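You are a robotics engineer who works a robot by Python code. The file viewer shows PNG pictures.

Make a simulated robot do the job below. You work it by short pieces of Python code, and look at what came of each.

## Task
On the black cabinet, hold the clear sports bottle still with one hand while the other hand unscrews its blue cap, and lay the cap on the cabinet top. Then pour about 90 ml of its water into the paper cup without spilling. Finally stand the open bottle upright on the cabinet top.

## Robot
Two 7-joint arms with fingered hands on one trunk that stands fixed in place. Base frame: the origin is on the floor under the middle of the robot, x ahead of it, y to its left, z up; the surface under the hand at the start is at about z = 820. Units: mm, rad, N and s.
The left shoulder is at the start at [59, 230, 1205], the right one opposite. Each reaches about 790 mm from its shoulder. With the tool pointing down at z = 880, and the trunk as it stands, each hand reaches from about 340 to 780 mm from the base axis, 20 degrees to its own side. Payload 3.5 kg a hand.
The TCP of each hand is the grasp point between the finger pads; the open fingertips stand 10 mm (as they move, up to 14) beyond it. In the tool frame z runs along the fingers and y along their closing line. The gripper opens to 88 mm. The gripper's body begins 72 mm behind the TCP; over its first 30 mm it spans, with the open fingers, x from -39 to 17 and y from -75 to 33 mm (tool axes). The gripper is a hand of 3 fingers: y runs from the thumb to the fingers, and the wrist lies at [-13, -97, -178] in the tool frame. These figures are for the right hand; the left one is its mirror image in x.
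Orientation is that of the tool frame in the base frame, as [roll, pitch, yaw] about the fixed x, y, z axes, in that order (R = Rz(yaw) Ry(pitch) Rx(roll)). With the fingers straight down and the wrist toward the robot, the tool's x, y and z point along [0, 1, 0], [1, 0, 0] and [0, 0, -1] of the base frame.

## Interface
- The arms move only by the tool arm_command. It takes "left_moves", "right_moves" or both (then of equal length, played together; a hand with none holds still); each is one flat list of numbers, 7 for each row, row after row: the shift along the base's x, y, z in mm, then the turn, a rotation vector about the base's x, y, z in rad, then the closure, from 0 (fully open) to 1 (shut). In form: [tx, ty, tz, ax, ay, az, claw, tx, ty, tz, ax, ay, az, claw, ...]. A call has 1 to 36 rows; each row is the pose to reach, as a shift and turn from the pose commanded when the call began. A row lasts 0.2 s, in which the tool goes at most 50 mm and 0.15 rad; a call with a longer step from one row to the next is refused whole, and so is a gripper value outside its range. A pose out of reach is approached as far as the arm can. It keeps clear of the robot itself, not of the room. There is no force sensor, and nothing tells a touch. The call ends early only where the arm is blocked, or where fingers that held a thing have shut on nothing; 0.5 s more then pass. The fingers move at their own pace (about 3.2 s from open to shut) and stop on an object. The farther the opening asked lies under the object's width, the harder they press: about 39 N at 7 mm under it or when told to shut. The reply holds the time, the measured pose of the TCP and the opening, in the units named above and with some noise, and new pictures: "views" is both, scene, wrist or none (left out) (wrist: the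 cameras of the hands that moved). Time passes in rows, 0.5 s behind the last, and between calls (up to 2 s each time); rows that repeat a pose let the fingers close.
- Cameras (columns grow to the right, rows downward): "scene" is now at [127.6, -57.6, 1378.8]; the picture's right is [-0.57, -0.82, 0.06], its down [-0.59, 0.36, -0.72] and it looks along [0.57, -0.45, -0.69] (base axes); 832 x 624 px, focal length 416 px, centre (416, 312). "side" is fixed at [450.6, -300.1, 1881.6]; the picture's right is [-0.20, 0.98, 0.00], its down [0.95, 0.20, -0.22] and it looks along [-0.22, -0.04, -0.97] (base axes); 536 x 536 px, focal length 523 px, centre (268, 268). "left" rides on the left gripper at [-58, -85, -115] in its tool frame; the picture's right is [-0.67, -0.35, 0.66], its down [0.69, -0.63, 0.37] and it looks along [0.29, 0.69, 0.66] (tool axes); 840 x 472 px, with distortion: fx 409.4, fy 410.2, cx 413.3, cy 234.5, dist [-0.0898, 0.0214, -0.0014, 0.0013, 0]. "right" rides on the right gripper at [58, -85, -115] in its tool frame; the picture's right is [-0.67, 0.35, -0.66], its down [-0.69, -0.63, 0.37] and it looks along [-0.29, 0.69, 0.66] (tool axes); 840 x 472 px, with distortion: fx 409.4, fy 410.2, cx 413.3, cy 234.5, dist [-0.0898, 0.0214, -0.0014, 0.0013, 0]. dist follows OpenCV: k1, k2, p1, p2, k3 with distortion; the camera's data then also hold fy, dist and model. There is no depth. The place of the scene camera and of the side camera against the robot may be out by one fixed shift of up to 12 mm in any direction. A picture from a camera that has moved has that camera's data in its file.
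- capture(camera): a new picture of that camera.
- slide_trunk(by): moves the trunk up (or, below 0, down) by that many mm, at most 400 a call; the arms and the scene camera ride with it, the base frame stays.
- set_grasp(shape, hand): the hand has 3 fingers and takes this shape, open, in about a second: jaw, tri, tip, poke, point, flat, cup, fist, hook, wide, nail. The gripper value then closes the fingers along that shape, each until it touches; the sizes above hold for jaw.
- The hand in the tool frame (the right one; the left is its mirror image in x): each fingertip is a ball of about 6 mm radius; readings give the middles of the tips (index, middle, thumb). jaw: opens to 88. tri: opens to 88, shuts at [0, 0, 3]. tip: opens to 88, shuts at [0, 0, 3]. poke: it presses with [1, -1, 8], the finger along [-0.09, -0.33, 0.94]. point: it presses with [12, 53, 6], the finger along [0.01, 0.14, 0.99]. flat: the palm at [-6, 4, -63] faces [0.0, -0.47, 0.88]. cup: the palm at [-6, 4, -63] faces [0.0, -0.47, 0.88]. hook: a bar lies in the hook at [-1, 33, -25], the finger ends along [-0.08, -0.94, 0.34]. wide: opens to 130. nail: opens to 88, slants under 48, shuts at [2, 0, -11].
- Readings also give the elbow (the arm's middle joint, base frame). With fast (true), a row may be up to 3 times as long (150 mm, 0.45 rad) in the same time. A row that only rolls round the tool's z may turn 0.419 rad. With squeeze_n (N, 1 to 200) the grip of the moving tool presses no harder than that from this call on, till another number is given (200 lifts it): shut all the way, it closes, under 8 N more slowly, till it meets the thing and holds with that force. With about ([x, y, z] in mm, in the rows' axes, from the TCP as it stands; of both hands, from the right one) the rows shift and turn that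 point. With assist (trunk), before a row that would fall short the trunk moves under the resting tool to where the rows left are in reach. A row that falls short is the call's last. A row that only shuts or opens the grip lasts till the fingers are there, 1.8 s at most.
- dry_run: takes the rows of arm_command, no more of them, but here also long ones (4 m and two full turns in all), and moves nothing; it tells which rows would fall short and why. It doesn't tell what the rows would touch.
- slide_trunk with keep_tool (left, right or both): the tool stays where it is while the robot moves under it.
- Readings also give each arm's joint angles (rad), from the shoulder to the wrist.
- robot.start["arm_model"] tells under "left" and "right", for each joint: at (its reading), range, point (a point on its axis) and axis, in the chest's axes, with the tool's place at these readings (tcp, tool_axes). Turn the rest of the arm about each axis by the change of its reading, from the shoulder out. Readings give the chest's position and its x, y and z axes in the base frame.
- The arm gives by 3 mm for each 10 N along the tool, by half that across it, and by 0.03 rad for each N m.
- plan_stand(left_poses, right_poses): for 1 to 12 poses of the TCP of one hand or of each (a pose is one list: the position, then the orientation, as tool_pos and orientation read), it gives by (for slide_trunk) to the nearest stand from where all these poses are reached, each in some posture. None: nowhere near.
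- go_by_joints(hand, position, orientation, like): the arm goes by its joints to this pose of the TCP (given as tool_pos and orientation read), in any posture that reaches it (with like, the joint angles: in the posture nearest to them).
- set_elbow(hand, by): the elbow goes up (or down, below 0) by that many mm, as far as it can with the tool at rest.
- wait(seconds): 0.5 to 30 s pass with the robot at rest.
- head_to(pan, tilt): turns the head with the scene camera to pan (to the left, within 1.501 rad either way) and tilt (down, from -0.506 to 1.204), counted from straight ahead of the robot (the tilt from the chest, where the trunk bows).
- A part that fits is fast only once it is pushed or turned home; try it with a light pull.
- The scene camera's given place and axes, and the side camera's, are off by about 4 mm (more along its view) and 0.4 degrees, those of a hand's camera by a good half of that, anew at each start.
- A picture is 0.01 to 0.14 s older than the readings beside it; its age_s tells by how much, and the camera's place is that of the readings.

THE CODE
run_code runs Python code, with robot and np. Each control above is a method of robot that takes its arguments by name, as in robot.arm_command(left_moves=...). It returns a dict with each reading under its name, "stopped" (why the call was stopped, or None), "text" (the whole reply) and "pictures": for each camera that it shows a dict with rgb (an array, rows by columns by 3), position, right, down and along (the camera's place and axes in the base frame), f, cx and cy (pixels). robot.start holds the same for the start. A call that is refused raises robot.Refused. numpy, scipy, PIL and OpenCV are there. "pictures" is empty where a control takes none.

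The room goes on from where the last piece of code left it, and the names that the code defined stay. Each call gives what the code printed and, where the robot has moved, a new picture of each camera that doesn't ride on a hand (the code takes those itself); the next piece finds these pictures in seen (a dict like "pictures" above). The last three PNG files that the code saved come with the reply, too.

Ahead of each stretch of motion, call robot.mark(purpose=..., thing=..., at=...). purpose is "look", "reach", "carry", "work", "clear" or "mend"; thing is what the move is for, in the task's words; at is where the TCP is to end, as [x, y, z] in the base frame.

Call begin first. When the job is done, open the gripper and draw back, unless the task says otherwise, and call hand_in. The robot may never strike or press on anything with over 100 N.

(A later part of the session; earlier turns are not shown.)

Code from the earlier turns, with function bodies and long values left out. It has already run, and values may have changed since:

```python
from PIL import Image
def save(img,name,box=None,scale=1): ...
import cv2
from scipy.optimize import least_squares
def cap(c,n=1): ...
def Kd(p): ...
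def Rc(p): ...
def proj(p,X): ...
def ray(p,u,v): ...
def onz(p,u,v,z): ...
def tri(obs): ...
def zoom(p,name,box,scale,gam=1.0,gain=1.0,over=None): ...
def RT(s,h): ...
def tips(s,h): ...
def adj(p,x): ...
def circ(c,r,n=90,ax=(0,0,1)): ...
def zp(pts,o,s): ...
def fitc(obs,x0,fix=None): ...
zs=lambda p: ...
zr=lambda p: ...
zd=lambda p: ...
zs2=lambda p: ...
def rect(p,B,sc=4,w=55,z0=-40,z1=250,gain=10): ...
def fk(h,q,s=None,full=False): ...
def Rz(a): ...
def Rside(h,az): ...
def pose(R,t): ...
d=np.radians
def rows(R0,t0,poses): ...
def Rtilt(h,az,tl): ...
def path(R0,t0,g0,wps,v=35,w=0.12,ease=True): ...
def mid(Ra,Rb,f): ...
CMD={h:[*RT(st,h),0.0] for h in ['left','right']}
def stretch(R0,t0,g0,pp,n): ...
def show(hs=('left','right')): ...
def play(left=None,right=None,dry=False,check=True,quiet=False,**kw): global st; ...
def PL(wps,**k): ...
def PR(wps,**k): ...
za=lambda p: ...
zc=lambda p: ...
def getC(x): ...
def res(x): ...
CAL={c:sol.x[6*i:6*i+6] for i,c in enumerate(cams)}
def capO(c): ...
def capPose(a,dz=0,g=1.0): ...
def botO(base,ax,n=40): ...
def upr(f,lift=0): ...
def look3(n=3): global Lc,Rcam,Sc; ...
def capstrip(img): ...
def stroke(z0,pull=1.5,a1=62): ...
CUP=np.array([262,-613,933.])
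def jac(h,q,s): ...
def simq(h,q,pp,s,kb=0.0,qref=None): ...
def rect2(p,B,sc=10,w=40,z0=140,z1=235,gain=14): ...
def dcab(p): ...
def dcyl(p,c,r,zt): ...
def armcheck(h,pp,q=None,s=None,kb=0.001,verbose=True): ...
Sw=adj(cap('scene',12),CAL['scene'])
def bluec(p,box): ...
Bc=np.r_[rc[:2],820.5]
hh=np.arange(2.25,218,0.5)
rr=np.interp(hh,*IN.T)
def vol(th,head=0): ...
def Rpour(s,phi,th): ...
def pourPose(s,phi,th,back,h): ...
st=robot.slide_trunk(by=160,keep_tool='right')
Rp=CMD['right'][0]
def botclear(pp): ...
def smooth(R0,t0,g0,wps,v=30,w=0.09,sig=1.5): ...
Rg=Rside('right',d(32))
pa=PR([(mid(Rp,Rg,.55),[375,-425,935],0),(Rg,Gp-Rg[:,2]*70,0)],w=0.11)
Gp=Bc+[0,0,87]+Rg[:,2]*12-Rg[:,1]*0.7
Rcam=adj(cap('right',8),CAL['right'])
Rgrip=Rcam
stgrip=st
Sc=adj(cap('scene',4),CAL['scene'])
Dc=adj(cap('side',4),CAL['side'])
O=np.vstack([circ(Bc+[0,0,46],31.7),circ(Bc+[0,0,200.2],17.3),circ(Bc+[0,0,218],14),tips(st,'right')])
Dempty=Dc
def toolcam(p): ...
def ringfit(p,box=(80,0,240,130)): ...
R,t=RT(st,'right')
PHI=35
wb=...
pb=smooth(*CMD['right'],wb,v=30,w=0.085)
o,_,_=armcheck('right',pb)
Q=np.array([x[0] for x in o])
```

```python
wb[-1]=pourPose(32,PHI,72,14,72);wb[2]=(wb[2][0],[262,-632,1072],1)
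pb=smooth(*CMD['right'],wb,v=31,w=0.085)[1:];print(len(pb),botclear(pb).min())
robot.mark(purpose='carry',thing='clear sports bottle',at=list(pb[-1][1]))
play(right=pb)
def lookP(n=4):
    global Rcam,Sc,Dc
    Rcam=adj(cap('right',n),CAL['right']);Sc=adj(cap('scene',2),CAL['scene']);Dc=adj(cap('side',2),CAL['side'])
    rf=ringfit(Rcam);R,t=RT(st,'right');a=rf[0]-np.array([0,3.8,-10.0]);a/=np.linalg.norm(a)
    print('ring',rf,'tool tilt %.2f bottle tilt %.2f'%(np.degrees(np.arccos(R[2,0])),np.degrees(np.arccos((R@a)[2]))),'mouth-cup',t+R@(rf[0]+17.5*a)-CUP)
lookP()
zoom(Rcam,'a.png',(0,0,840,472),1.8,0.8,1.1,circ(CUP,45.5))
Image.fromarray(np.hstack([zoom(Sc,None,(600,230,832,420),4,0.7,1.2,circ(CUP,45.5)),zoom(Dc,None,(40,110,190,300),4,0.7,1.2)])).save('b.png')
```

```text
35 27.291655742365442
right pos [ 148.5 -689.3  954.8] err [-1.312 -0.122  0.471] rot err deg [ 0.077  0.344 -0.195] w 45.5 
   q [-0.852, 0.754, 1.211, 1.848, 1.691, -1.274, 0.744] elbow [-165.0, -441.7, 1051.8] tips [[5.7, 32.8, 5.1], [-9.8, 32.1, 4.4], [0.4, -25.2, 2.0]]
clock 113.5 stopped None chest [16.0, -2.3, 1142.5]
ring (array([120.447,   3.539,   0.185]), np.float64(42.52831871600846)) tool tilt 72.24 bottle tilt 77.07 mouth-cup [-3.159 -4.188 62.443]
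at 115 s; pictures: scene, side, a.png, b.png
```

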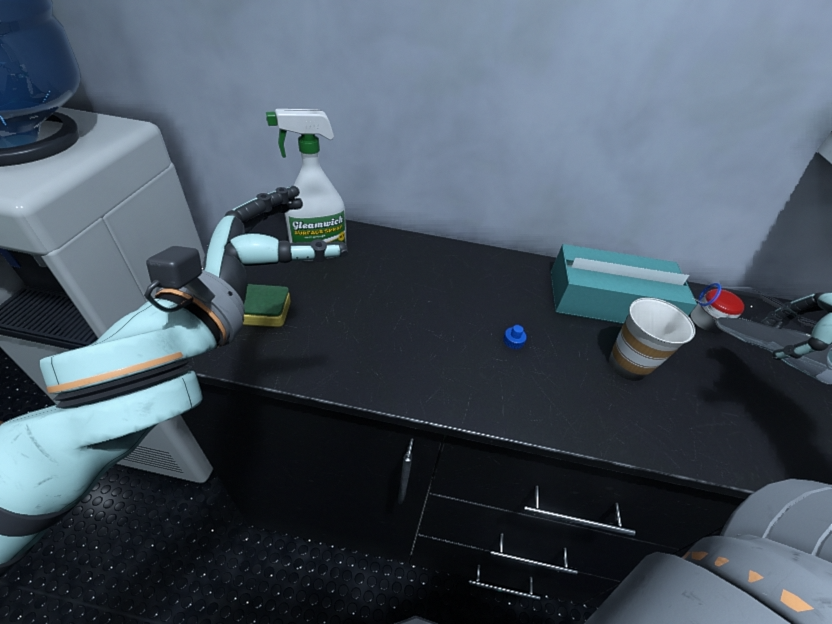

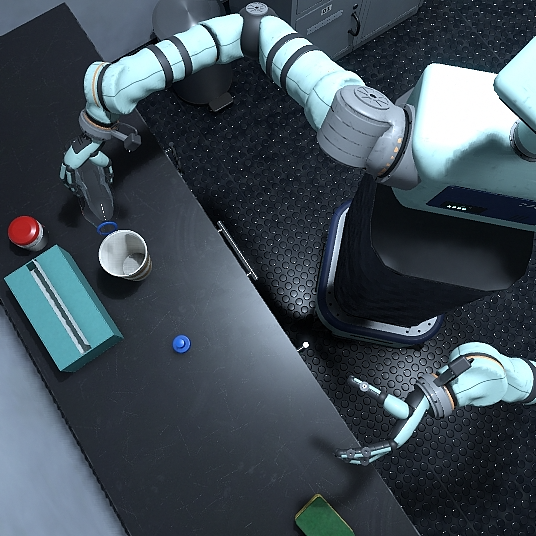

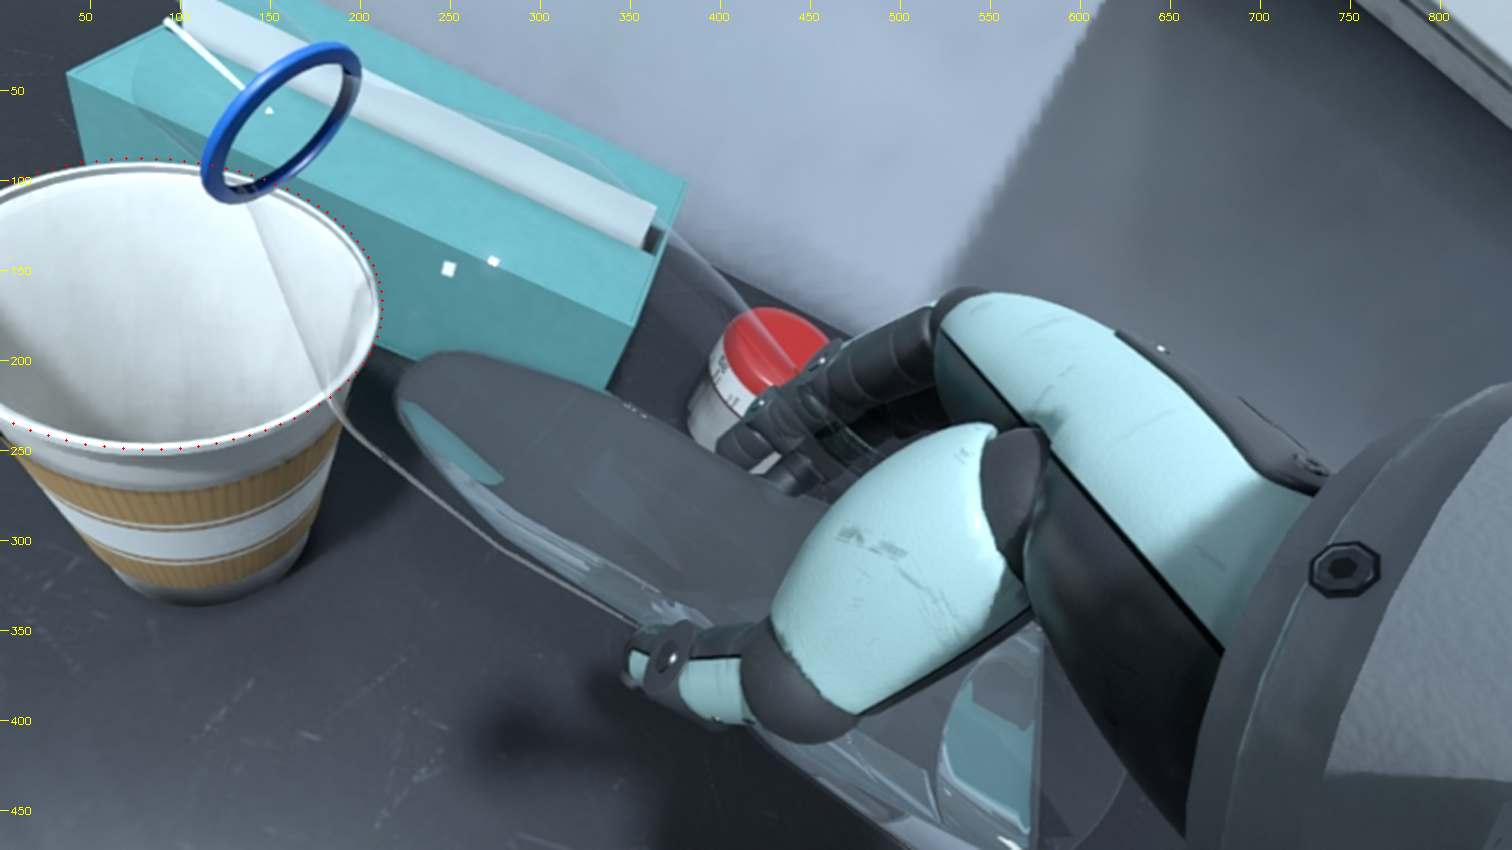

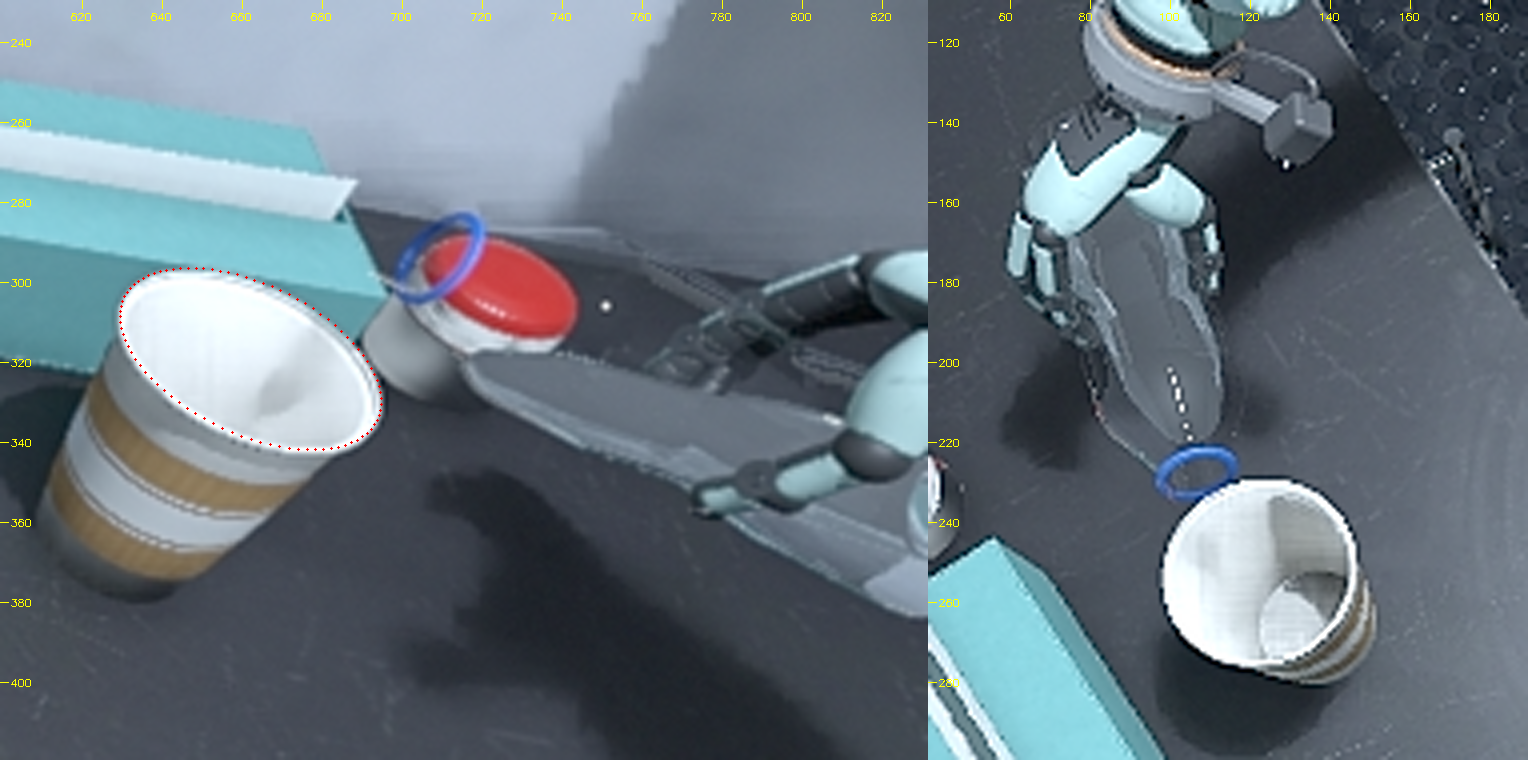

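```python
def ringfit(p,box=(80,0,240,150)):
    a=p['rgb'][box[1]:box[3],box[0]:box[2]];sc=4
    a=cv2.resize(a.astype(np.float32),None,fx=sc,fy=sc,interpolation=cv2.INTER_CUBIC)
    m=((a[...,2]+5)/(a[...,1]+5)>1.33).astype(np.uint8);m=cv2.morphologyEx(m,cv2.MORPH_OPEN,np.ones((5,5),np.uint8));v,u=np.nonzero(m)
    h=cv2.convexHull(np.c_[u,v].astype(np.float32)).reshape(-1,2)/sc+np.array(box[:2])-.5+.5/sc
    q=toolcam(p)
    def f(x):
        a=x[:3]-np.array([0,3.5,-10.5]);a/=np.linalg.norm(a)
        c=cv2.convexHull(proj(q,np.vstack([circ(x[:3]+a*k,17.3,180,a) for k in(-.8,.8)])).astype(np.float32))
        return [cv2.pointPolygonTest(c,(float(u),float(v)),True) for u,v in h]+[(x[0]-113.4)*5]
    s=least_squares(lambda y:f(y-200),np.array([113.,0,-10])+200,diff_step=1e-4,loss='soft_l1');return s.x-200,round(float(np.sqrt(np.mean(s.fun**2))),2)
print(ringfit(Rgrip));lookP()
print(RT(st,'right')[0].T@(tri([(Sc,709.5,293.8),(Dc,106.7,227.6),(Rcam,156,67.6)])[0]-RT(st,'right')[1]))
pts=zp([(0,203),(60,174),(150,162),(300,198),(355,250),(378,305),(360,370),(290,425),(150,453),(60,443),(0,416)],(0,0),1.8)
cr2=fitc([(Rcam,pts),(Dc,zp([(120,470),(480,137),(800,440),(430,793),(230,230),(700,220),(690,685),(200,690)],(90,220),14))],[262,-613,933,45.5]);print(cr2)
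R72=Rcam
```

```text
(array([113.408,   2.359,  -9.439]), 0.52)
ring (array([113.204,   3.328,  -3.488]), 0.78) tool tilt 72.24 bottle tilt 75.54 mouth-cup [-10.09   -8.451  64.173]
[112.997   1.593  -6.061]
(array([ 261.73 , -613.303,  931.291,   44.825]), np.float64(1.28))
at 118 s; pictures: none, as the robot has not moved
```

```python
def waterline(b,a,V):
    th=np.arccos(a[2]);up=np.array([0,0,1.])-a*a[2];up/=np.linalg.norm(up);sd=np.cross(a,up)
    def v(lev):
        u=np.clip((hh*np.cos(th)-lev)/np.sin(th)/rr,-1,1);return np.sum(rr**2*(np.arccos(u)-u*np.sqrt(1-u*u)))*0.5/1000
    from scipy.optimize import brentq
    lev=brentq(lambda l:v(l)-V,-100,200);y=(lev-hh*np.cos(th))/np.sin(th);ok=np.abs(y)<rr;w=np.sqrt(np.maximum(rr**2-y**2,0))
    i=np.nonzero(ok)[0];i=np.unique(np.r_[i[::6],i[-8:]])
    return np.vstack([b+np.outer(hh[i],a)+np.outer(y[i],up)+sg*np.outer(w[i],sd) for sg in(1,-1)])
def silh(p,b,a):
    P_=[]
    for h in np.arange(0,218,4.):
        r=np.interp(h,[0,50,87,125,158,196,218],[32.5,32.5,28.7,32.5,32.5,14,14]);dr=np.interp(h+.1,[0,50,87,125,158,196,218],[32.5,32.5,28.7,32.5,32.5,14,14])-r;dr*=10
        c=b+a*h;v=p['position']-c;vr=v-a*(v@a);Dd=np.linalg.norm(vr);e1=vr/Dd;e2=np.cross(a,e1);cs=np.clip((r+dr*(v@a))/Dd,-1,1)
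        P_+=[c+r*(cs*e1+sg*np.sqrt(1-cs*cs)*e2) for sg in(1,-1)]
    return np.array(P_)
def model(ring,waist,s=None):
    R,t=RT(s or st,'right');a=np.array(ring,float)-waist;a/=np.linalg.norm(a);return t+R@(np.array(ring)-200.4*a),R@a
b,a=model([113.4,2.3,-9.5],[0,3.8,-10.],stgrip);A=zoom(Rgrip,None,(60,0,640,472),2.4,0.8,1.1,np.vstack([silh(Rgrip,b,a),circ(b+200.4*a,17.3,60,a)]))
Image.fromarray(A).save('a.png')
b,a=model([113.2,2.8,-4.5],[0,3.8,-10.]);O=np.vstack([circ(b+200.4*a,17.3,60,a),waterline(b,a,139)])
zoom(Rcam,'b.png',(60,0,640,472),2.4,0.7,1.3,np.vstack([silh(Rcam,b,a),O]))
Image.fromarray(np.hstack([zoom(Sc,None,(680,260,832,400),6,0.7,1.2,np.vstack([silh(Sc,b,a),O])),zoom(Dc,None,(50,140,130,245),8,0.7,1.2,np.vstack([silh(Dc,b,a),O]))])).save('c.png')
```

```text
at 118 s; pictures: a.png, b.png, c.png
```

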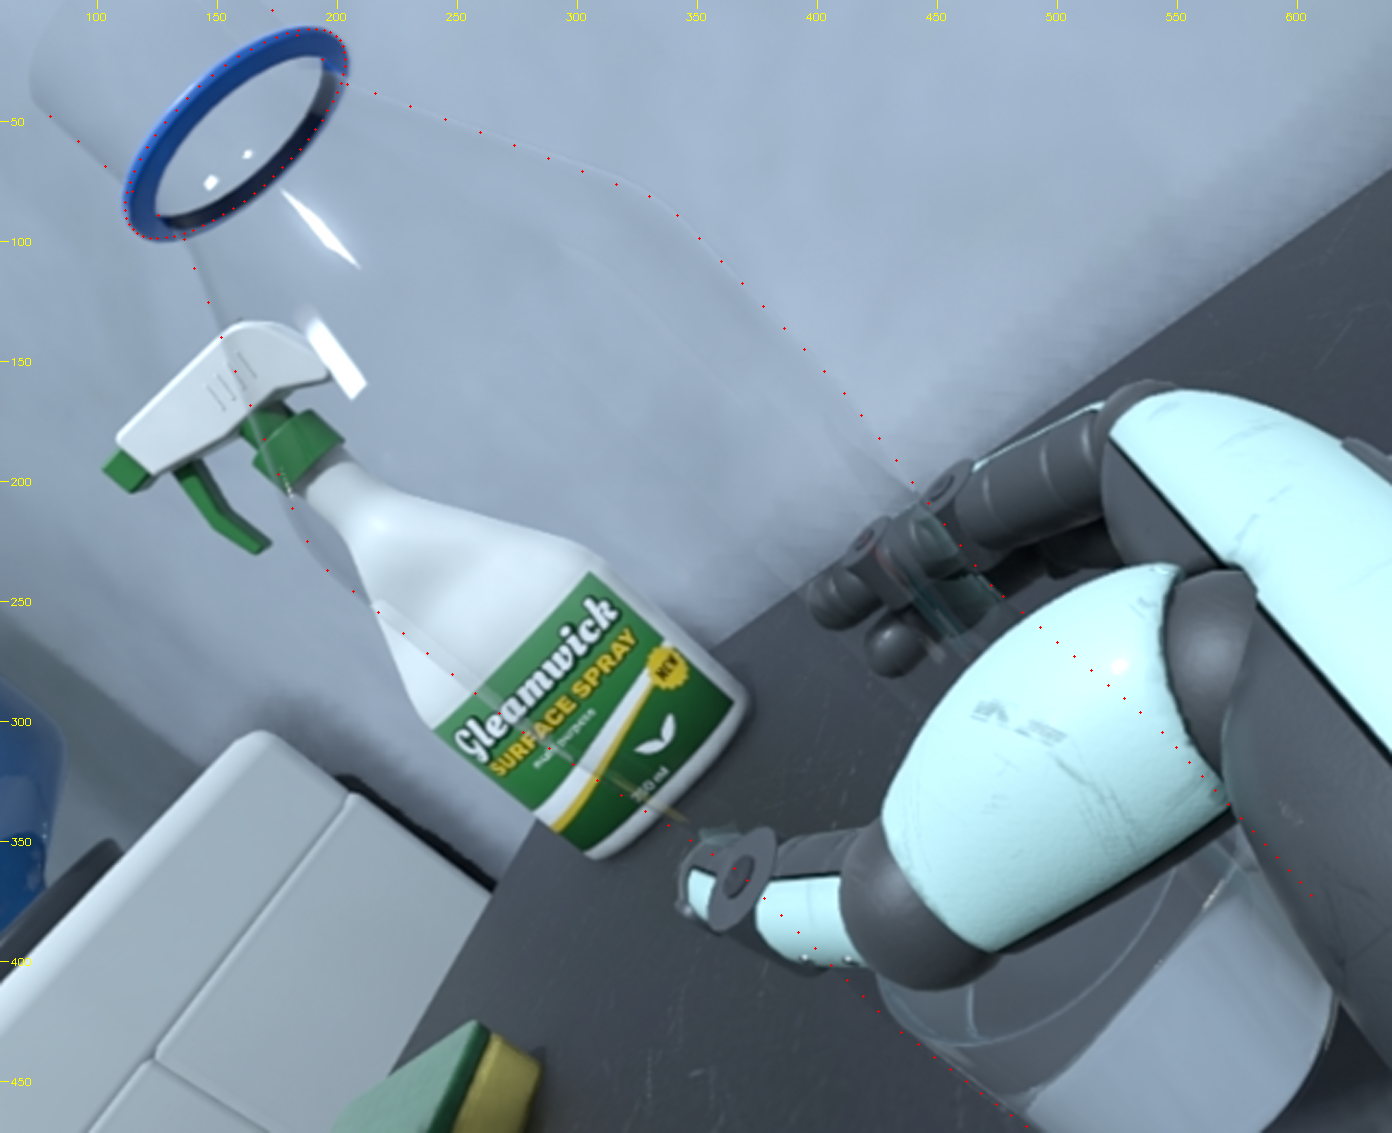

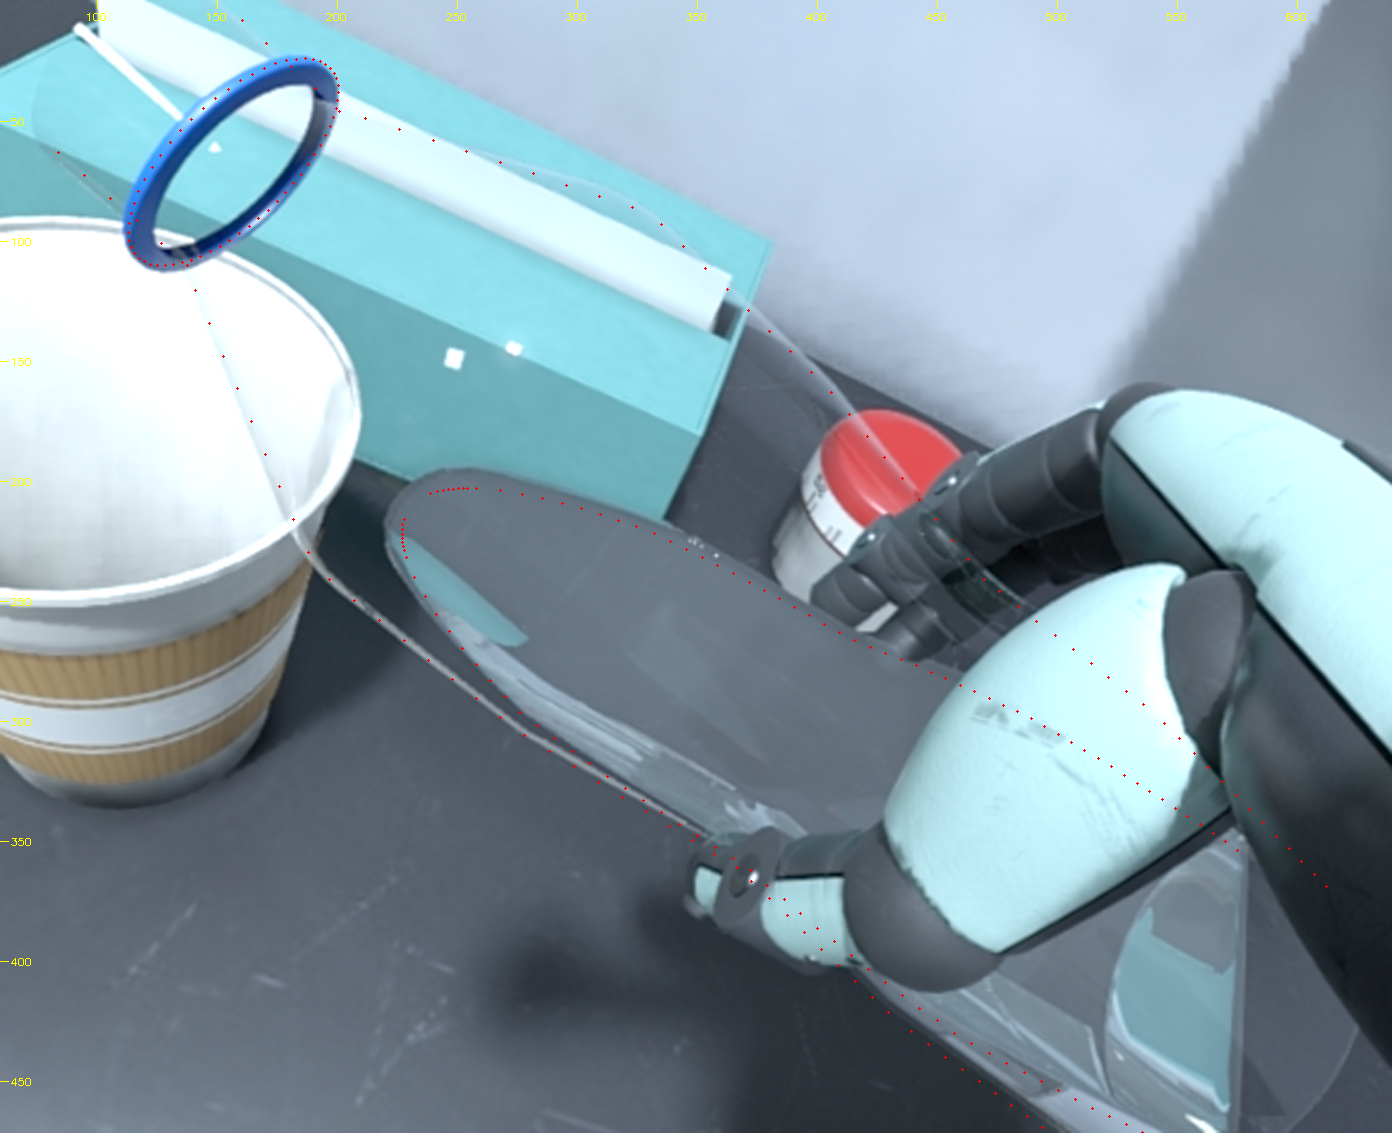

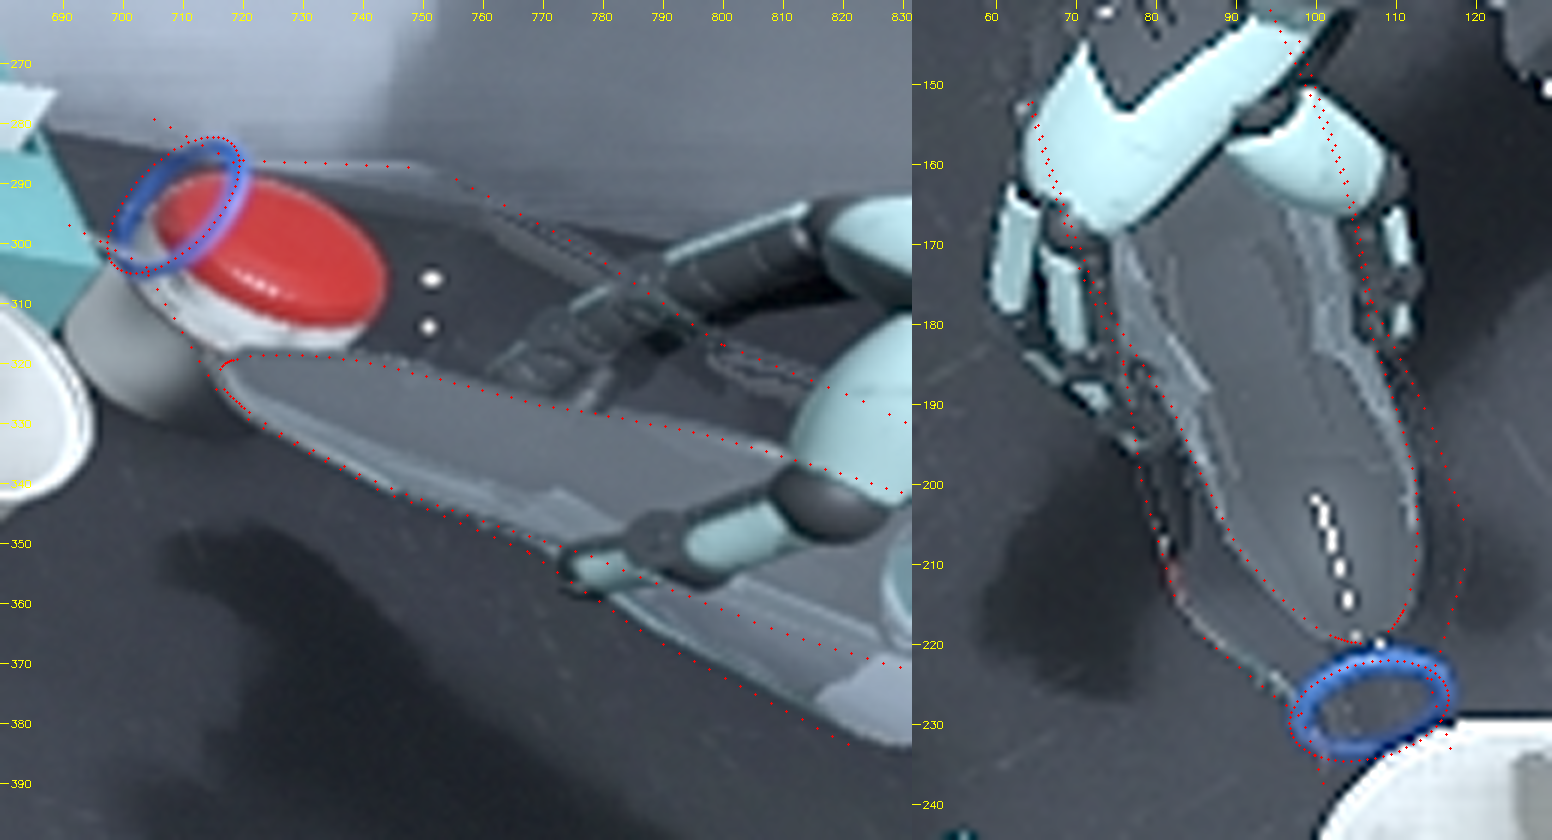

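```python
MOUTH=np.array([130.7,2.6,-3.5]);DT=3.3;WAIST=np.array([0,4.2,-11.]);CUP=np.array([261.8,-613.3,932.3])
def PP(th,back=10,h=34): return pourPose(33,PHI,th-DT,back,h)
def lookP(V,n=4):
    global Rcam,Sc,Dc,b,a
    Rcam=adj(cap('right',n),CAL['right']);Sc=adj(cap('scene',2),CAL['scene']);Dc=adj(cap('side',2),CAL['side'])
    rf=ringfit(Rcam);R,t=RT(st,'right');b,a=model(rf[0]+[0,-.5,-1],WAIST)
    th=np.degrees(np.arccos(a[2]))
    print('ring',rf,'tool tilt %.2f bottle tilt %.2f'%(np.degrees(np.arccos(R[2,0])),th),'mouth-cup',b+218*a-CUP,'holds %.0f'%vol(th))
    O=waterline(b,a,min(V,vol(th)))
    zoom(Rcam,'a.png',(0,0,640,472),2.3,0.9,1.1,O)
    Image.fromarray(np.hstack([zoom(Sc,None,(620,260,832,380),4.5,0.7,1.2),zoom(Dc,None,(50,150,170,285),4,0.8,1.0)])).save('b.png')
pb=PR([PP(82,11,46),PP(87.5)],v=8,w=0.025);print(len(pb),botclear(pb).round())
robot.mark(purpose='work',thing='water into the paper cup',at=list(PP(93.5)[1]))
play(right=pb);lookP(139,8);R87=Rcam;D87=Dc
```

```text
11 [20. 19. 17. 15. 13. 12. 11. 11.  9.  7.  7.]
right pos [ 143.5 -691.8  947.5] err [-2.47  -0.418 -2.022] rot err deg [ 0.129  0.245 -0.197] w 42.3 
   q [-0.84, 0.785, 1.19, 1.918, 1.524, -1.4, 0.834] elbow [-158.9, -448.3, 1056.0] tips [[4.2, 30.7, 3.9], [-8.8, 30.5, 4.3], [0.1, -23.7, 1.5]]
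clock 121.3 stopped None chest [15.7, -2.2, 1142.4]
ring (array([112.847,   2.984,  -4.299]), 0.96) tool tilt 84.33 bottle tilt 87.25 mouth-cup [-10.877  -6.432  32.546] holds 184
at 123 s; pictures: scene, side, a.png, b.png
```

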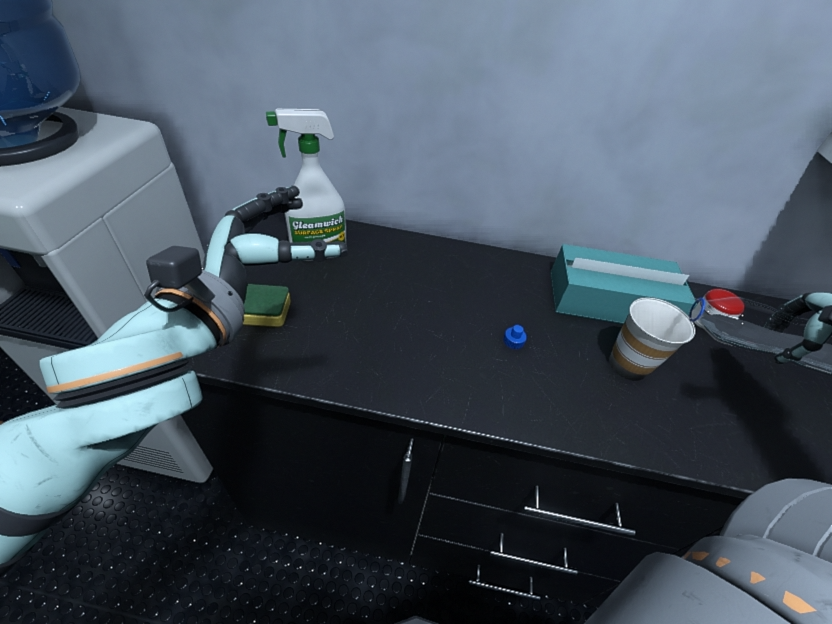

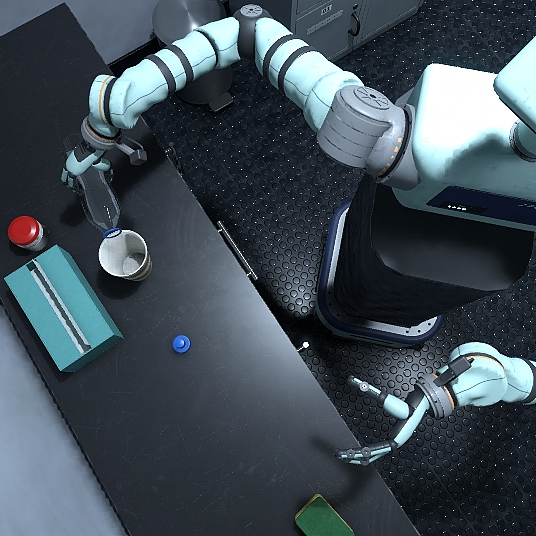

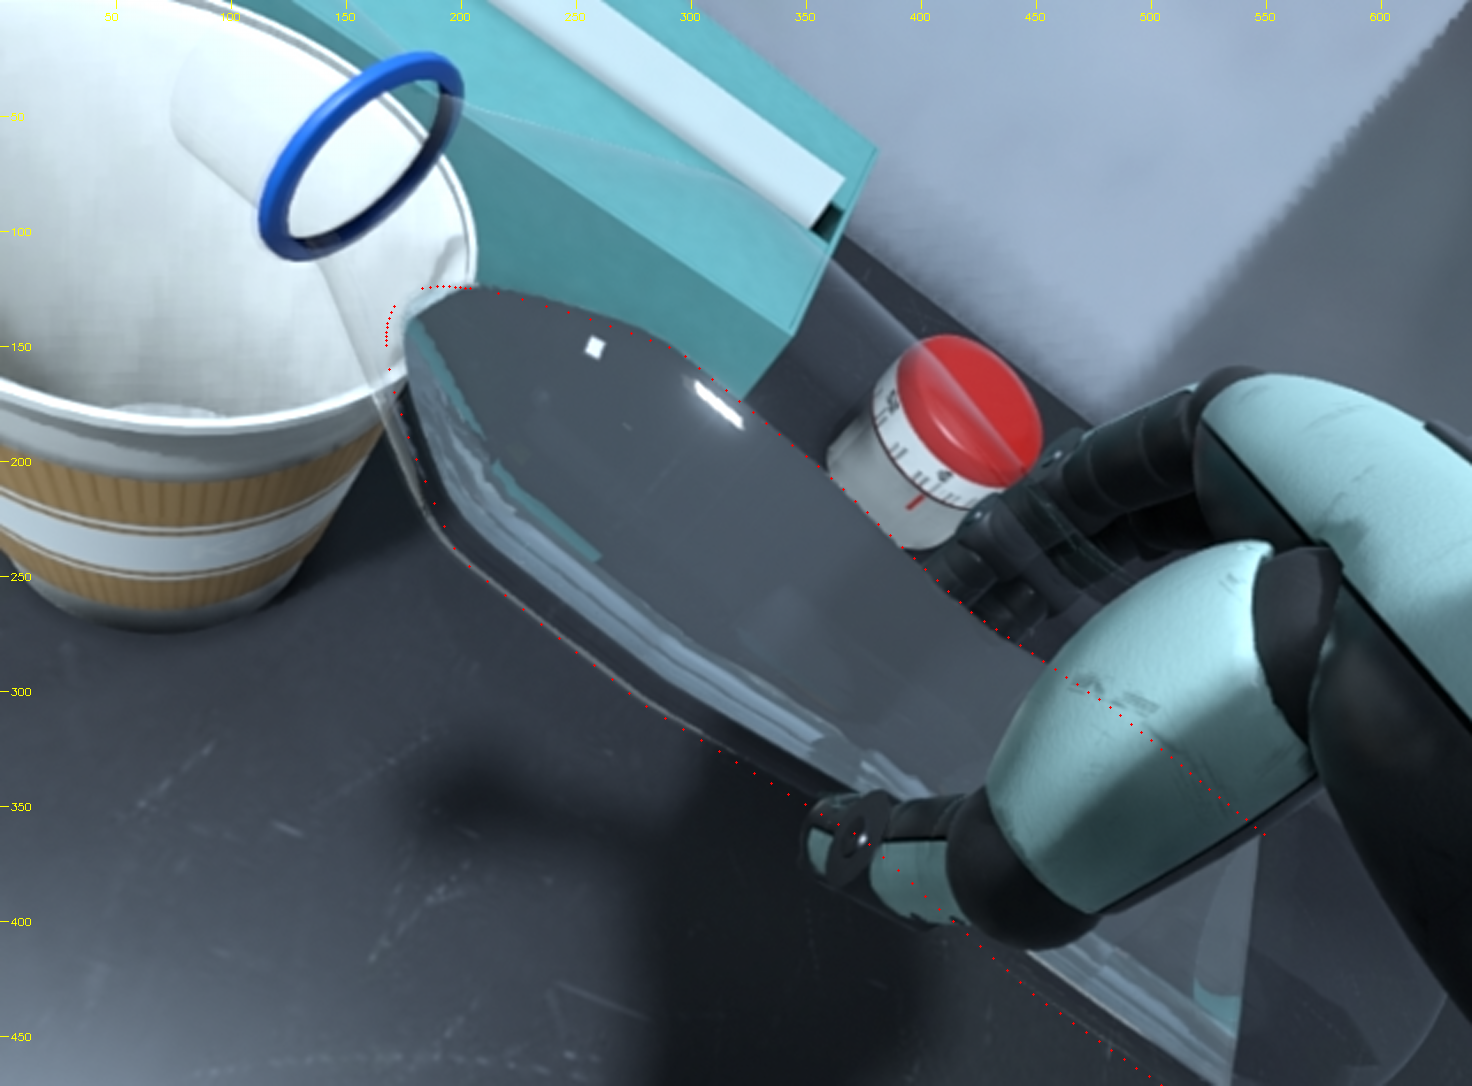

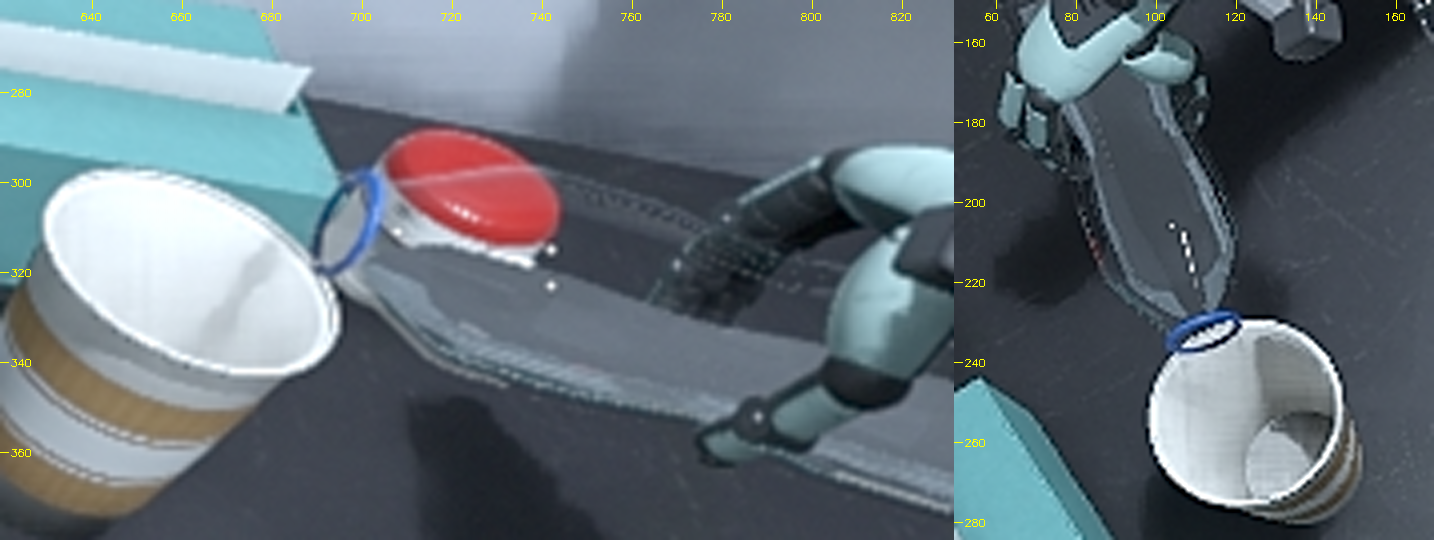

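```python
def enh(p,box,sc,lo=None,hi=None,over=None):
    q=dict(p);g=p['rgb'].mean(2);g=128+(g-cv2.GaussianBlur(g,(0,0),6))*5;q['rgb']=np.clip(np.dstack([g]*3),0,255);return zoom(q,None,box,sc,over=over)
pts=zp([(0,393),(100,422),(220,433),(330,415),(476,255),(440,140),(350,60),(260,10)],(0,0),2.3)
sidepts=zp([(122,470),(480,139),(798,440),(430,791),(230,230),(700,220),(690,685),(200,690)],(90,220),14)
cr3=fitc([(R87,pts),(Dempty,sidepts),(Sc,zp([(42,215),(130,169),(342,305),(260,379),(120,325),(270,215)],(620,260),4.5))],[262,-613,932,45.]);print(cr3)
fl=fitc([(R87,zp([(117,410),(150,404),(185,405),(220,414)],(0,0),2.3)),(Dempty,zp([(460,650),(480,570),(545,505),(620,470),(700,463),(760,478),(475,740)],(90,220),14))],[262,-613,826,30],{0:(cr3[0][0],2),1:(cr3[0][1],2)});print(fl)
O=np.vstack([circ(cr3[0][:3],cr3[0][3]),circ(fl[0][:3],fl[0][3],60),circ(np.r_[cr3[0][:2],820.5],30.5,60),circ(cr3[0][:3],42.5)])
zoom(R87,'a.png',(0,0,230,290),4,0.8,1,O);zoom(Dempty,'b.png',(90,220,160,290),12,0.8,1,O)
cc=np.r_[cr3[0][:2],820.5]
Image.fromarray(np.hstack([rect2(p,cc,sc=5,w=50,z0=-30,z1=150,gain=3) for p in (Sw,R72,R87)])).save('c.png')
```

```text
(array([ 261.605, -612.239,  932.923,   45.437]), np.float64(0.78))
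(array([ 261.72 , -612.557,  826.838,   28.538]), np.float64(0.57))
at 123 s; pictures: a.png, b.png, c.png
```

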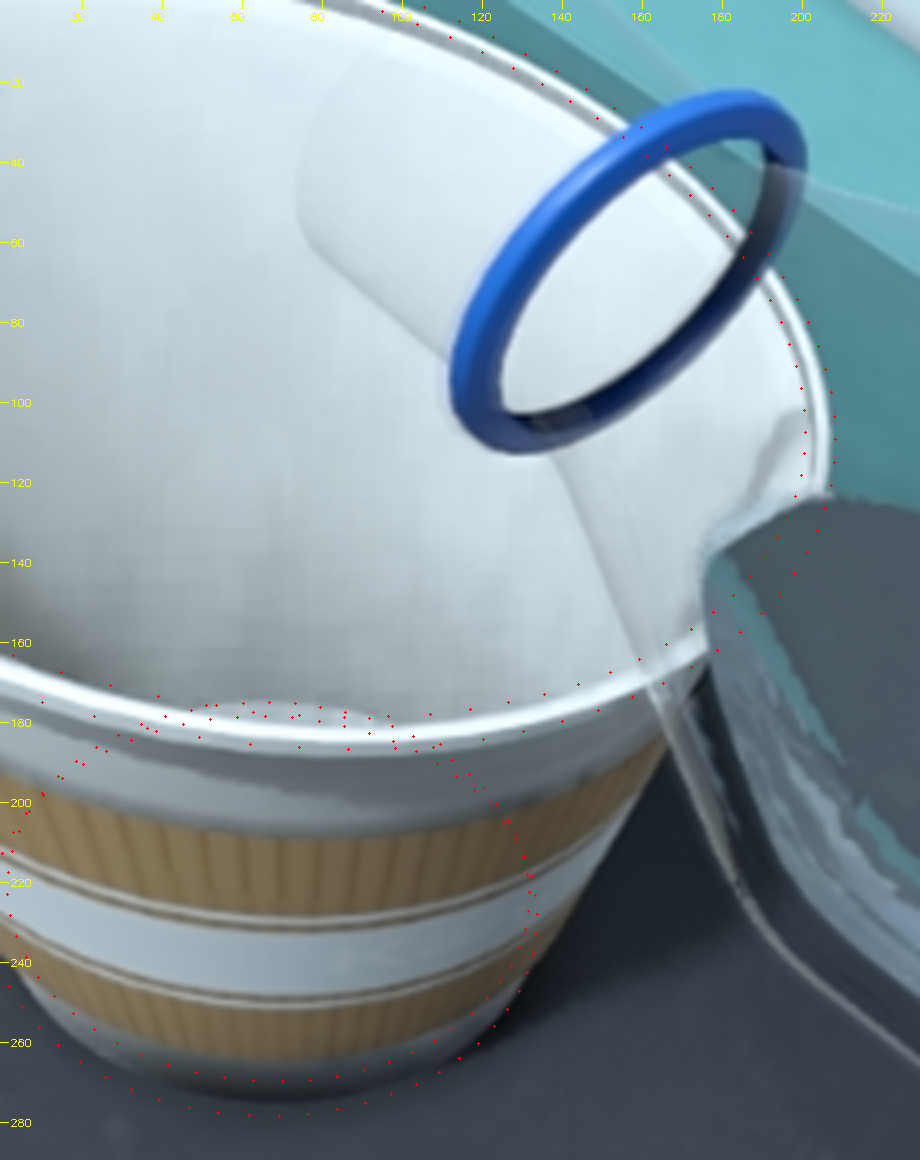

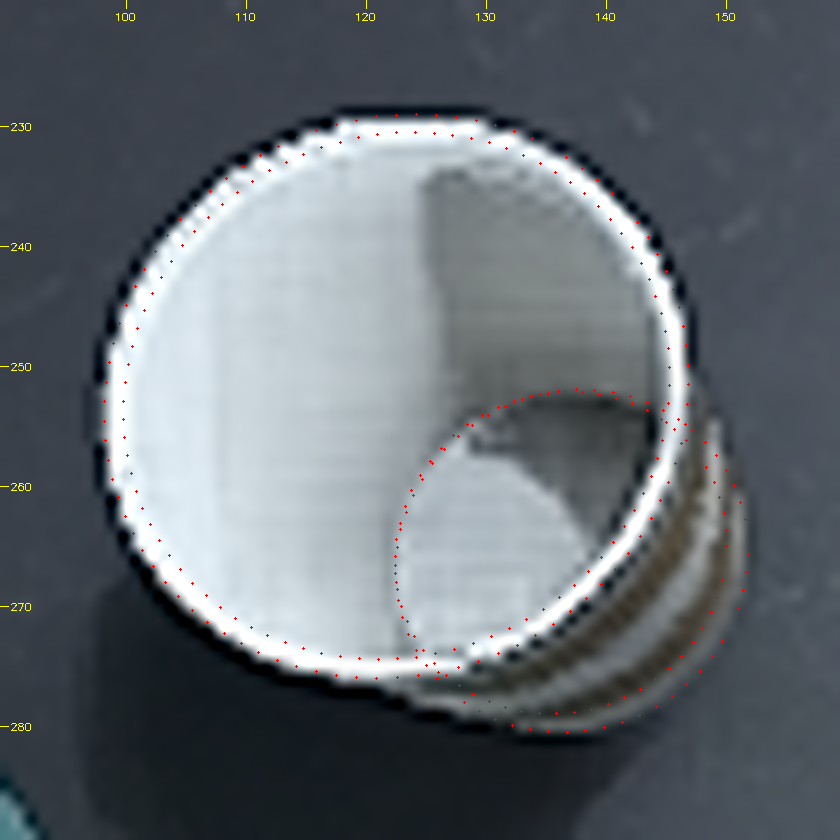

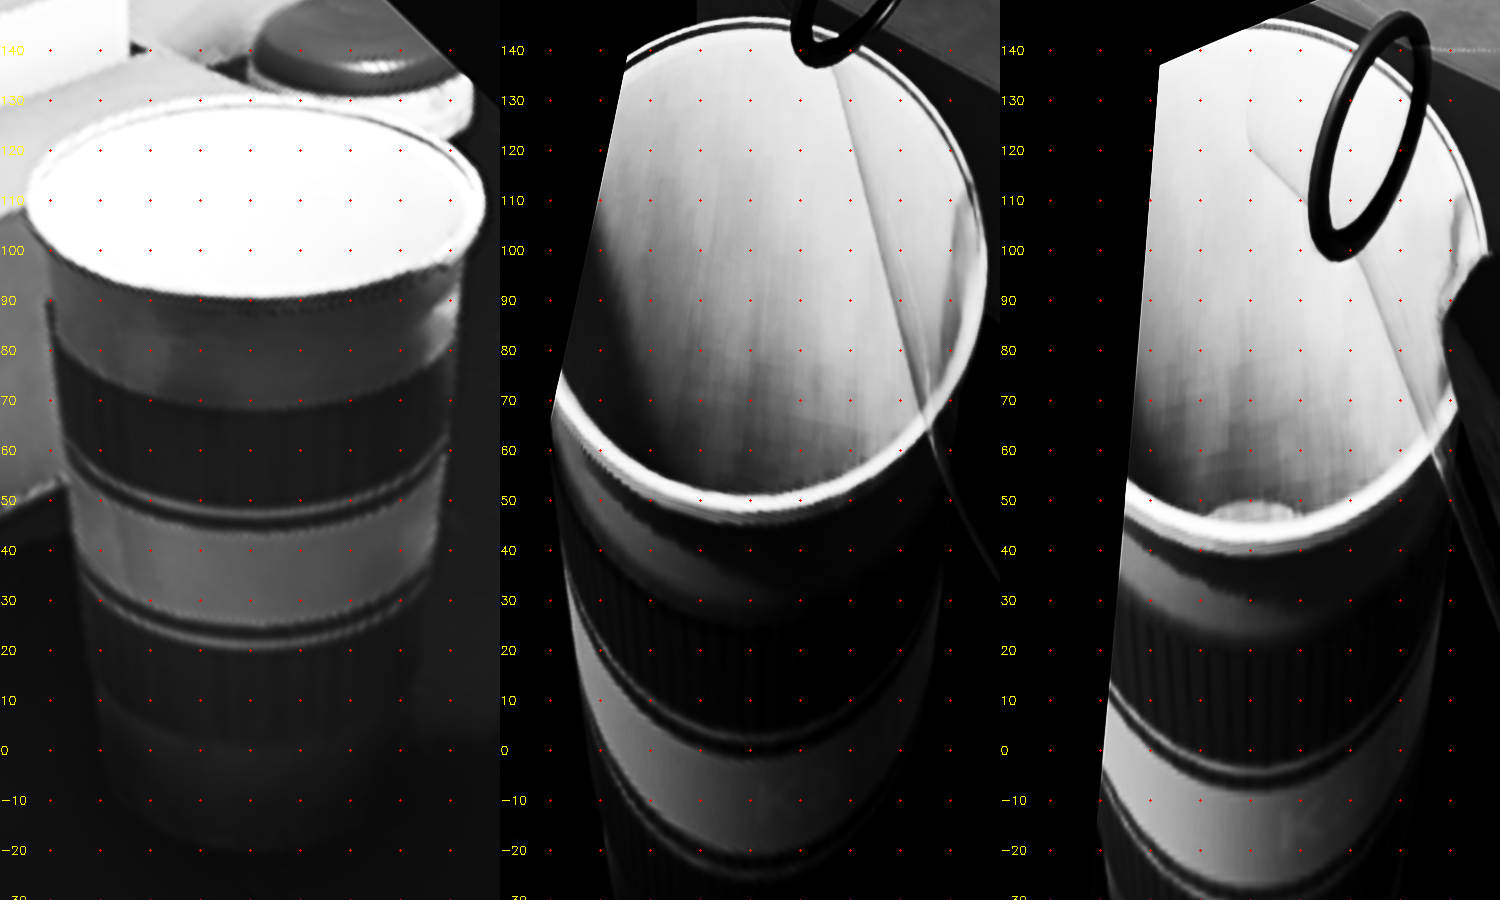

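```python
pb=PR([PP(91,9,35)],v=4,w=0.008);print(len(pb))
play(right=pb);lookP(139,4)
def cupV(h): r0=28.7;r1=r0+.125*h;return np.pi*h*(r0*r0+r0*r1+r1*r1)/3000
def unwrap(p,gain=6,sc=8):
    dd=cc[:2]-p['position'][:2];a0=np.arctan2(dd[1],dd[0]);an=a0-np.radians(np.arange(-80,80,0.3));hs=np.arange(55,-8,-1/sc)
    r=28.7+.125*hs;X=np.stack([cc[0]+r[:,None]*np.cos(an),cc[1]+r[:,None]*np.sin(an),826.3+hs[:,None]+0*an],-1)
    q=proj(p,X.reshape(-1,3)).reshape(len(hs),len(an),2).astype(np.float32)
    im=cv2.remap(p['rgb'].astype(np.float32),q[...,0],q[...,1],cv2.INTER_CUBIC)
    m=np.median(im[:int(40*sc)]);im=np.ascontiguousarray(np.clip(150+(im-m)*gain,0,255).astype(np.uint8))
    for h in range(0,55,5):
        y=int((55-h)*sc);cv2.putText(im,'%d:%.0f'%(h,cupV(h)),(0,y+4),0,.4,(255,255,0),1)
        for x in range(67,533,100): cv2.circle(im,(x,y),1,(255,0,0),-1)
    return im
Image.fromarray(np.hstack([unwrap(R87,2),unwrap(Rcam,2),unwrap(Dc,2)])).save('c.png')
```

```text
10
right pos [ 145.2 -691.5  958.5] err [-0.948 -0.243  0.031] rot err deg [ 0.09   0.003 -0.218] w 39.9 
   q [-0.867, 0.819, 1.199, 1.943, 1.503, -1.428, 0.876] elbow [-155.8, -451.3, 1064.6] tips [[4.4, 30.4, 3.7], [-8.8, 30.5, 4.3], [0.1, -23.7, 1.5]]
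clock 127.8 stopped None chest [16.0, -2.3, 1142.4]
ring (array([113.012,   3.272,  -1.997]), 0.87) tool tilt 87.65 bottle tilt 91.72 mouth-cup [-8.089 -5.874 33.388] holds 85
at 129 s; pictures: scene, side, a.png, b.png, c.png
```

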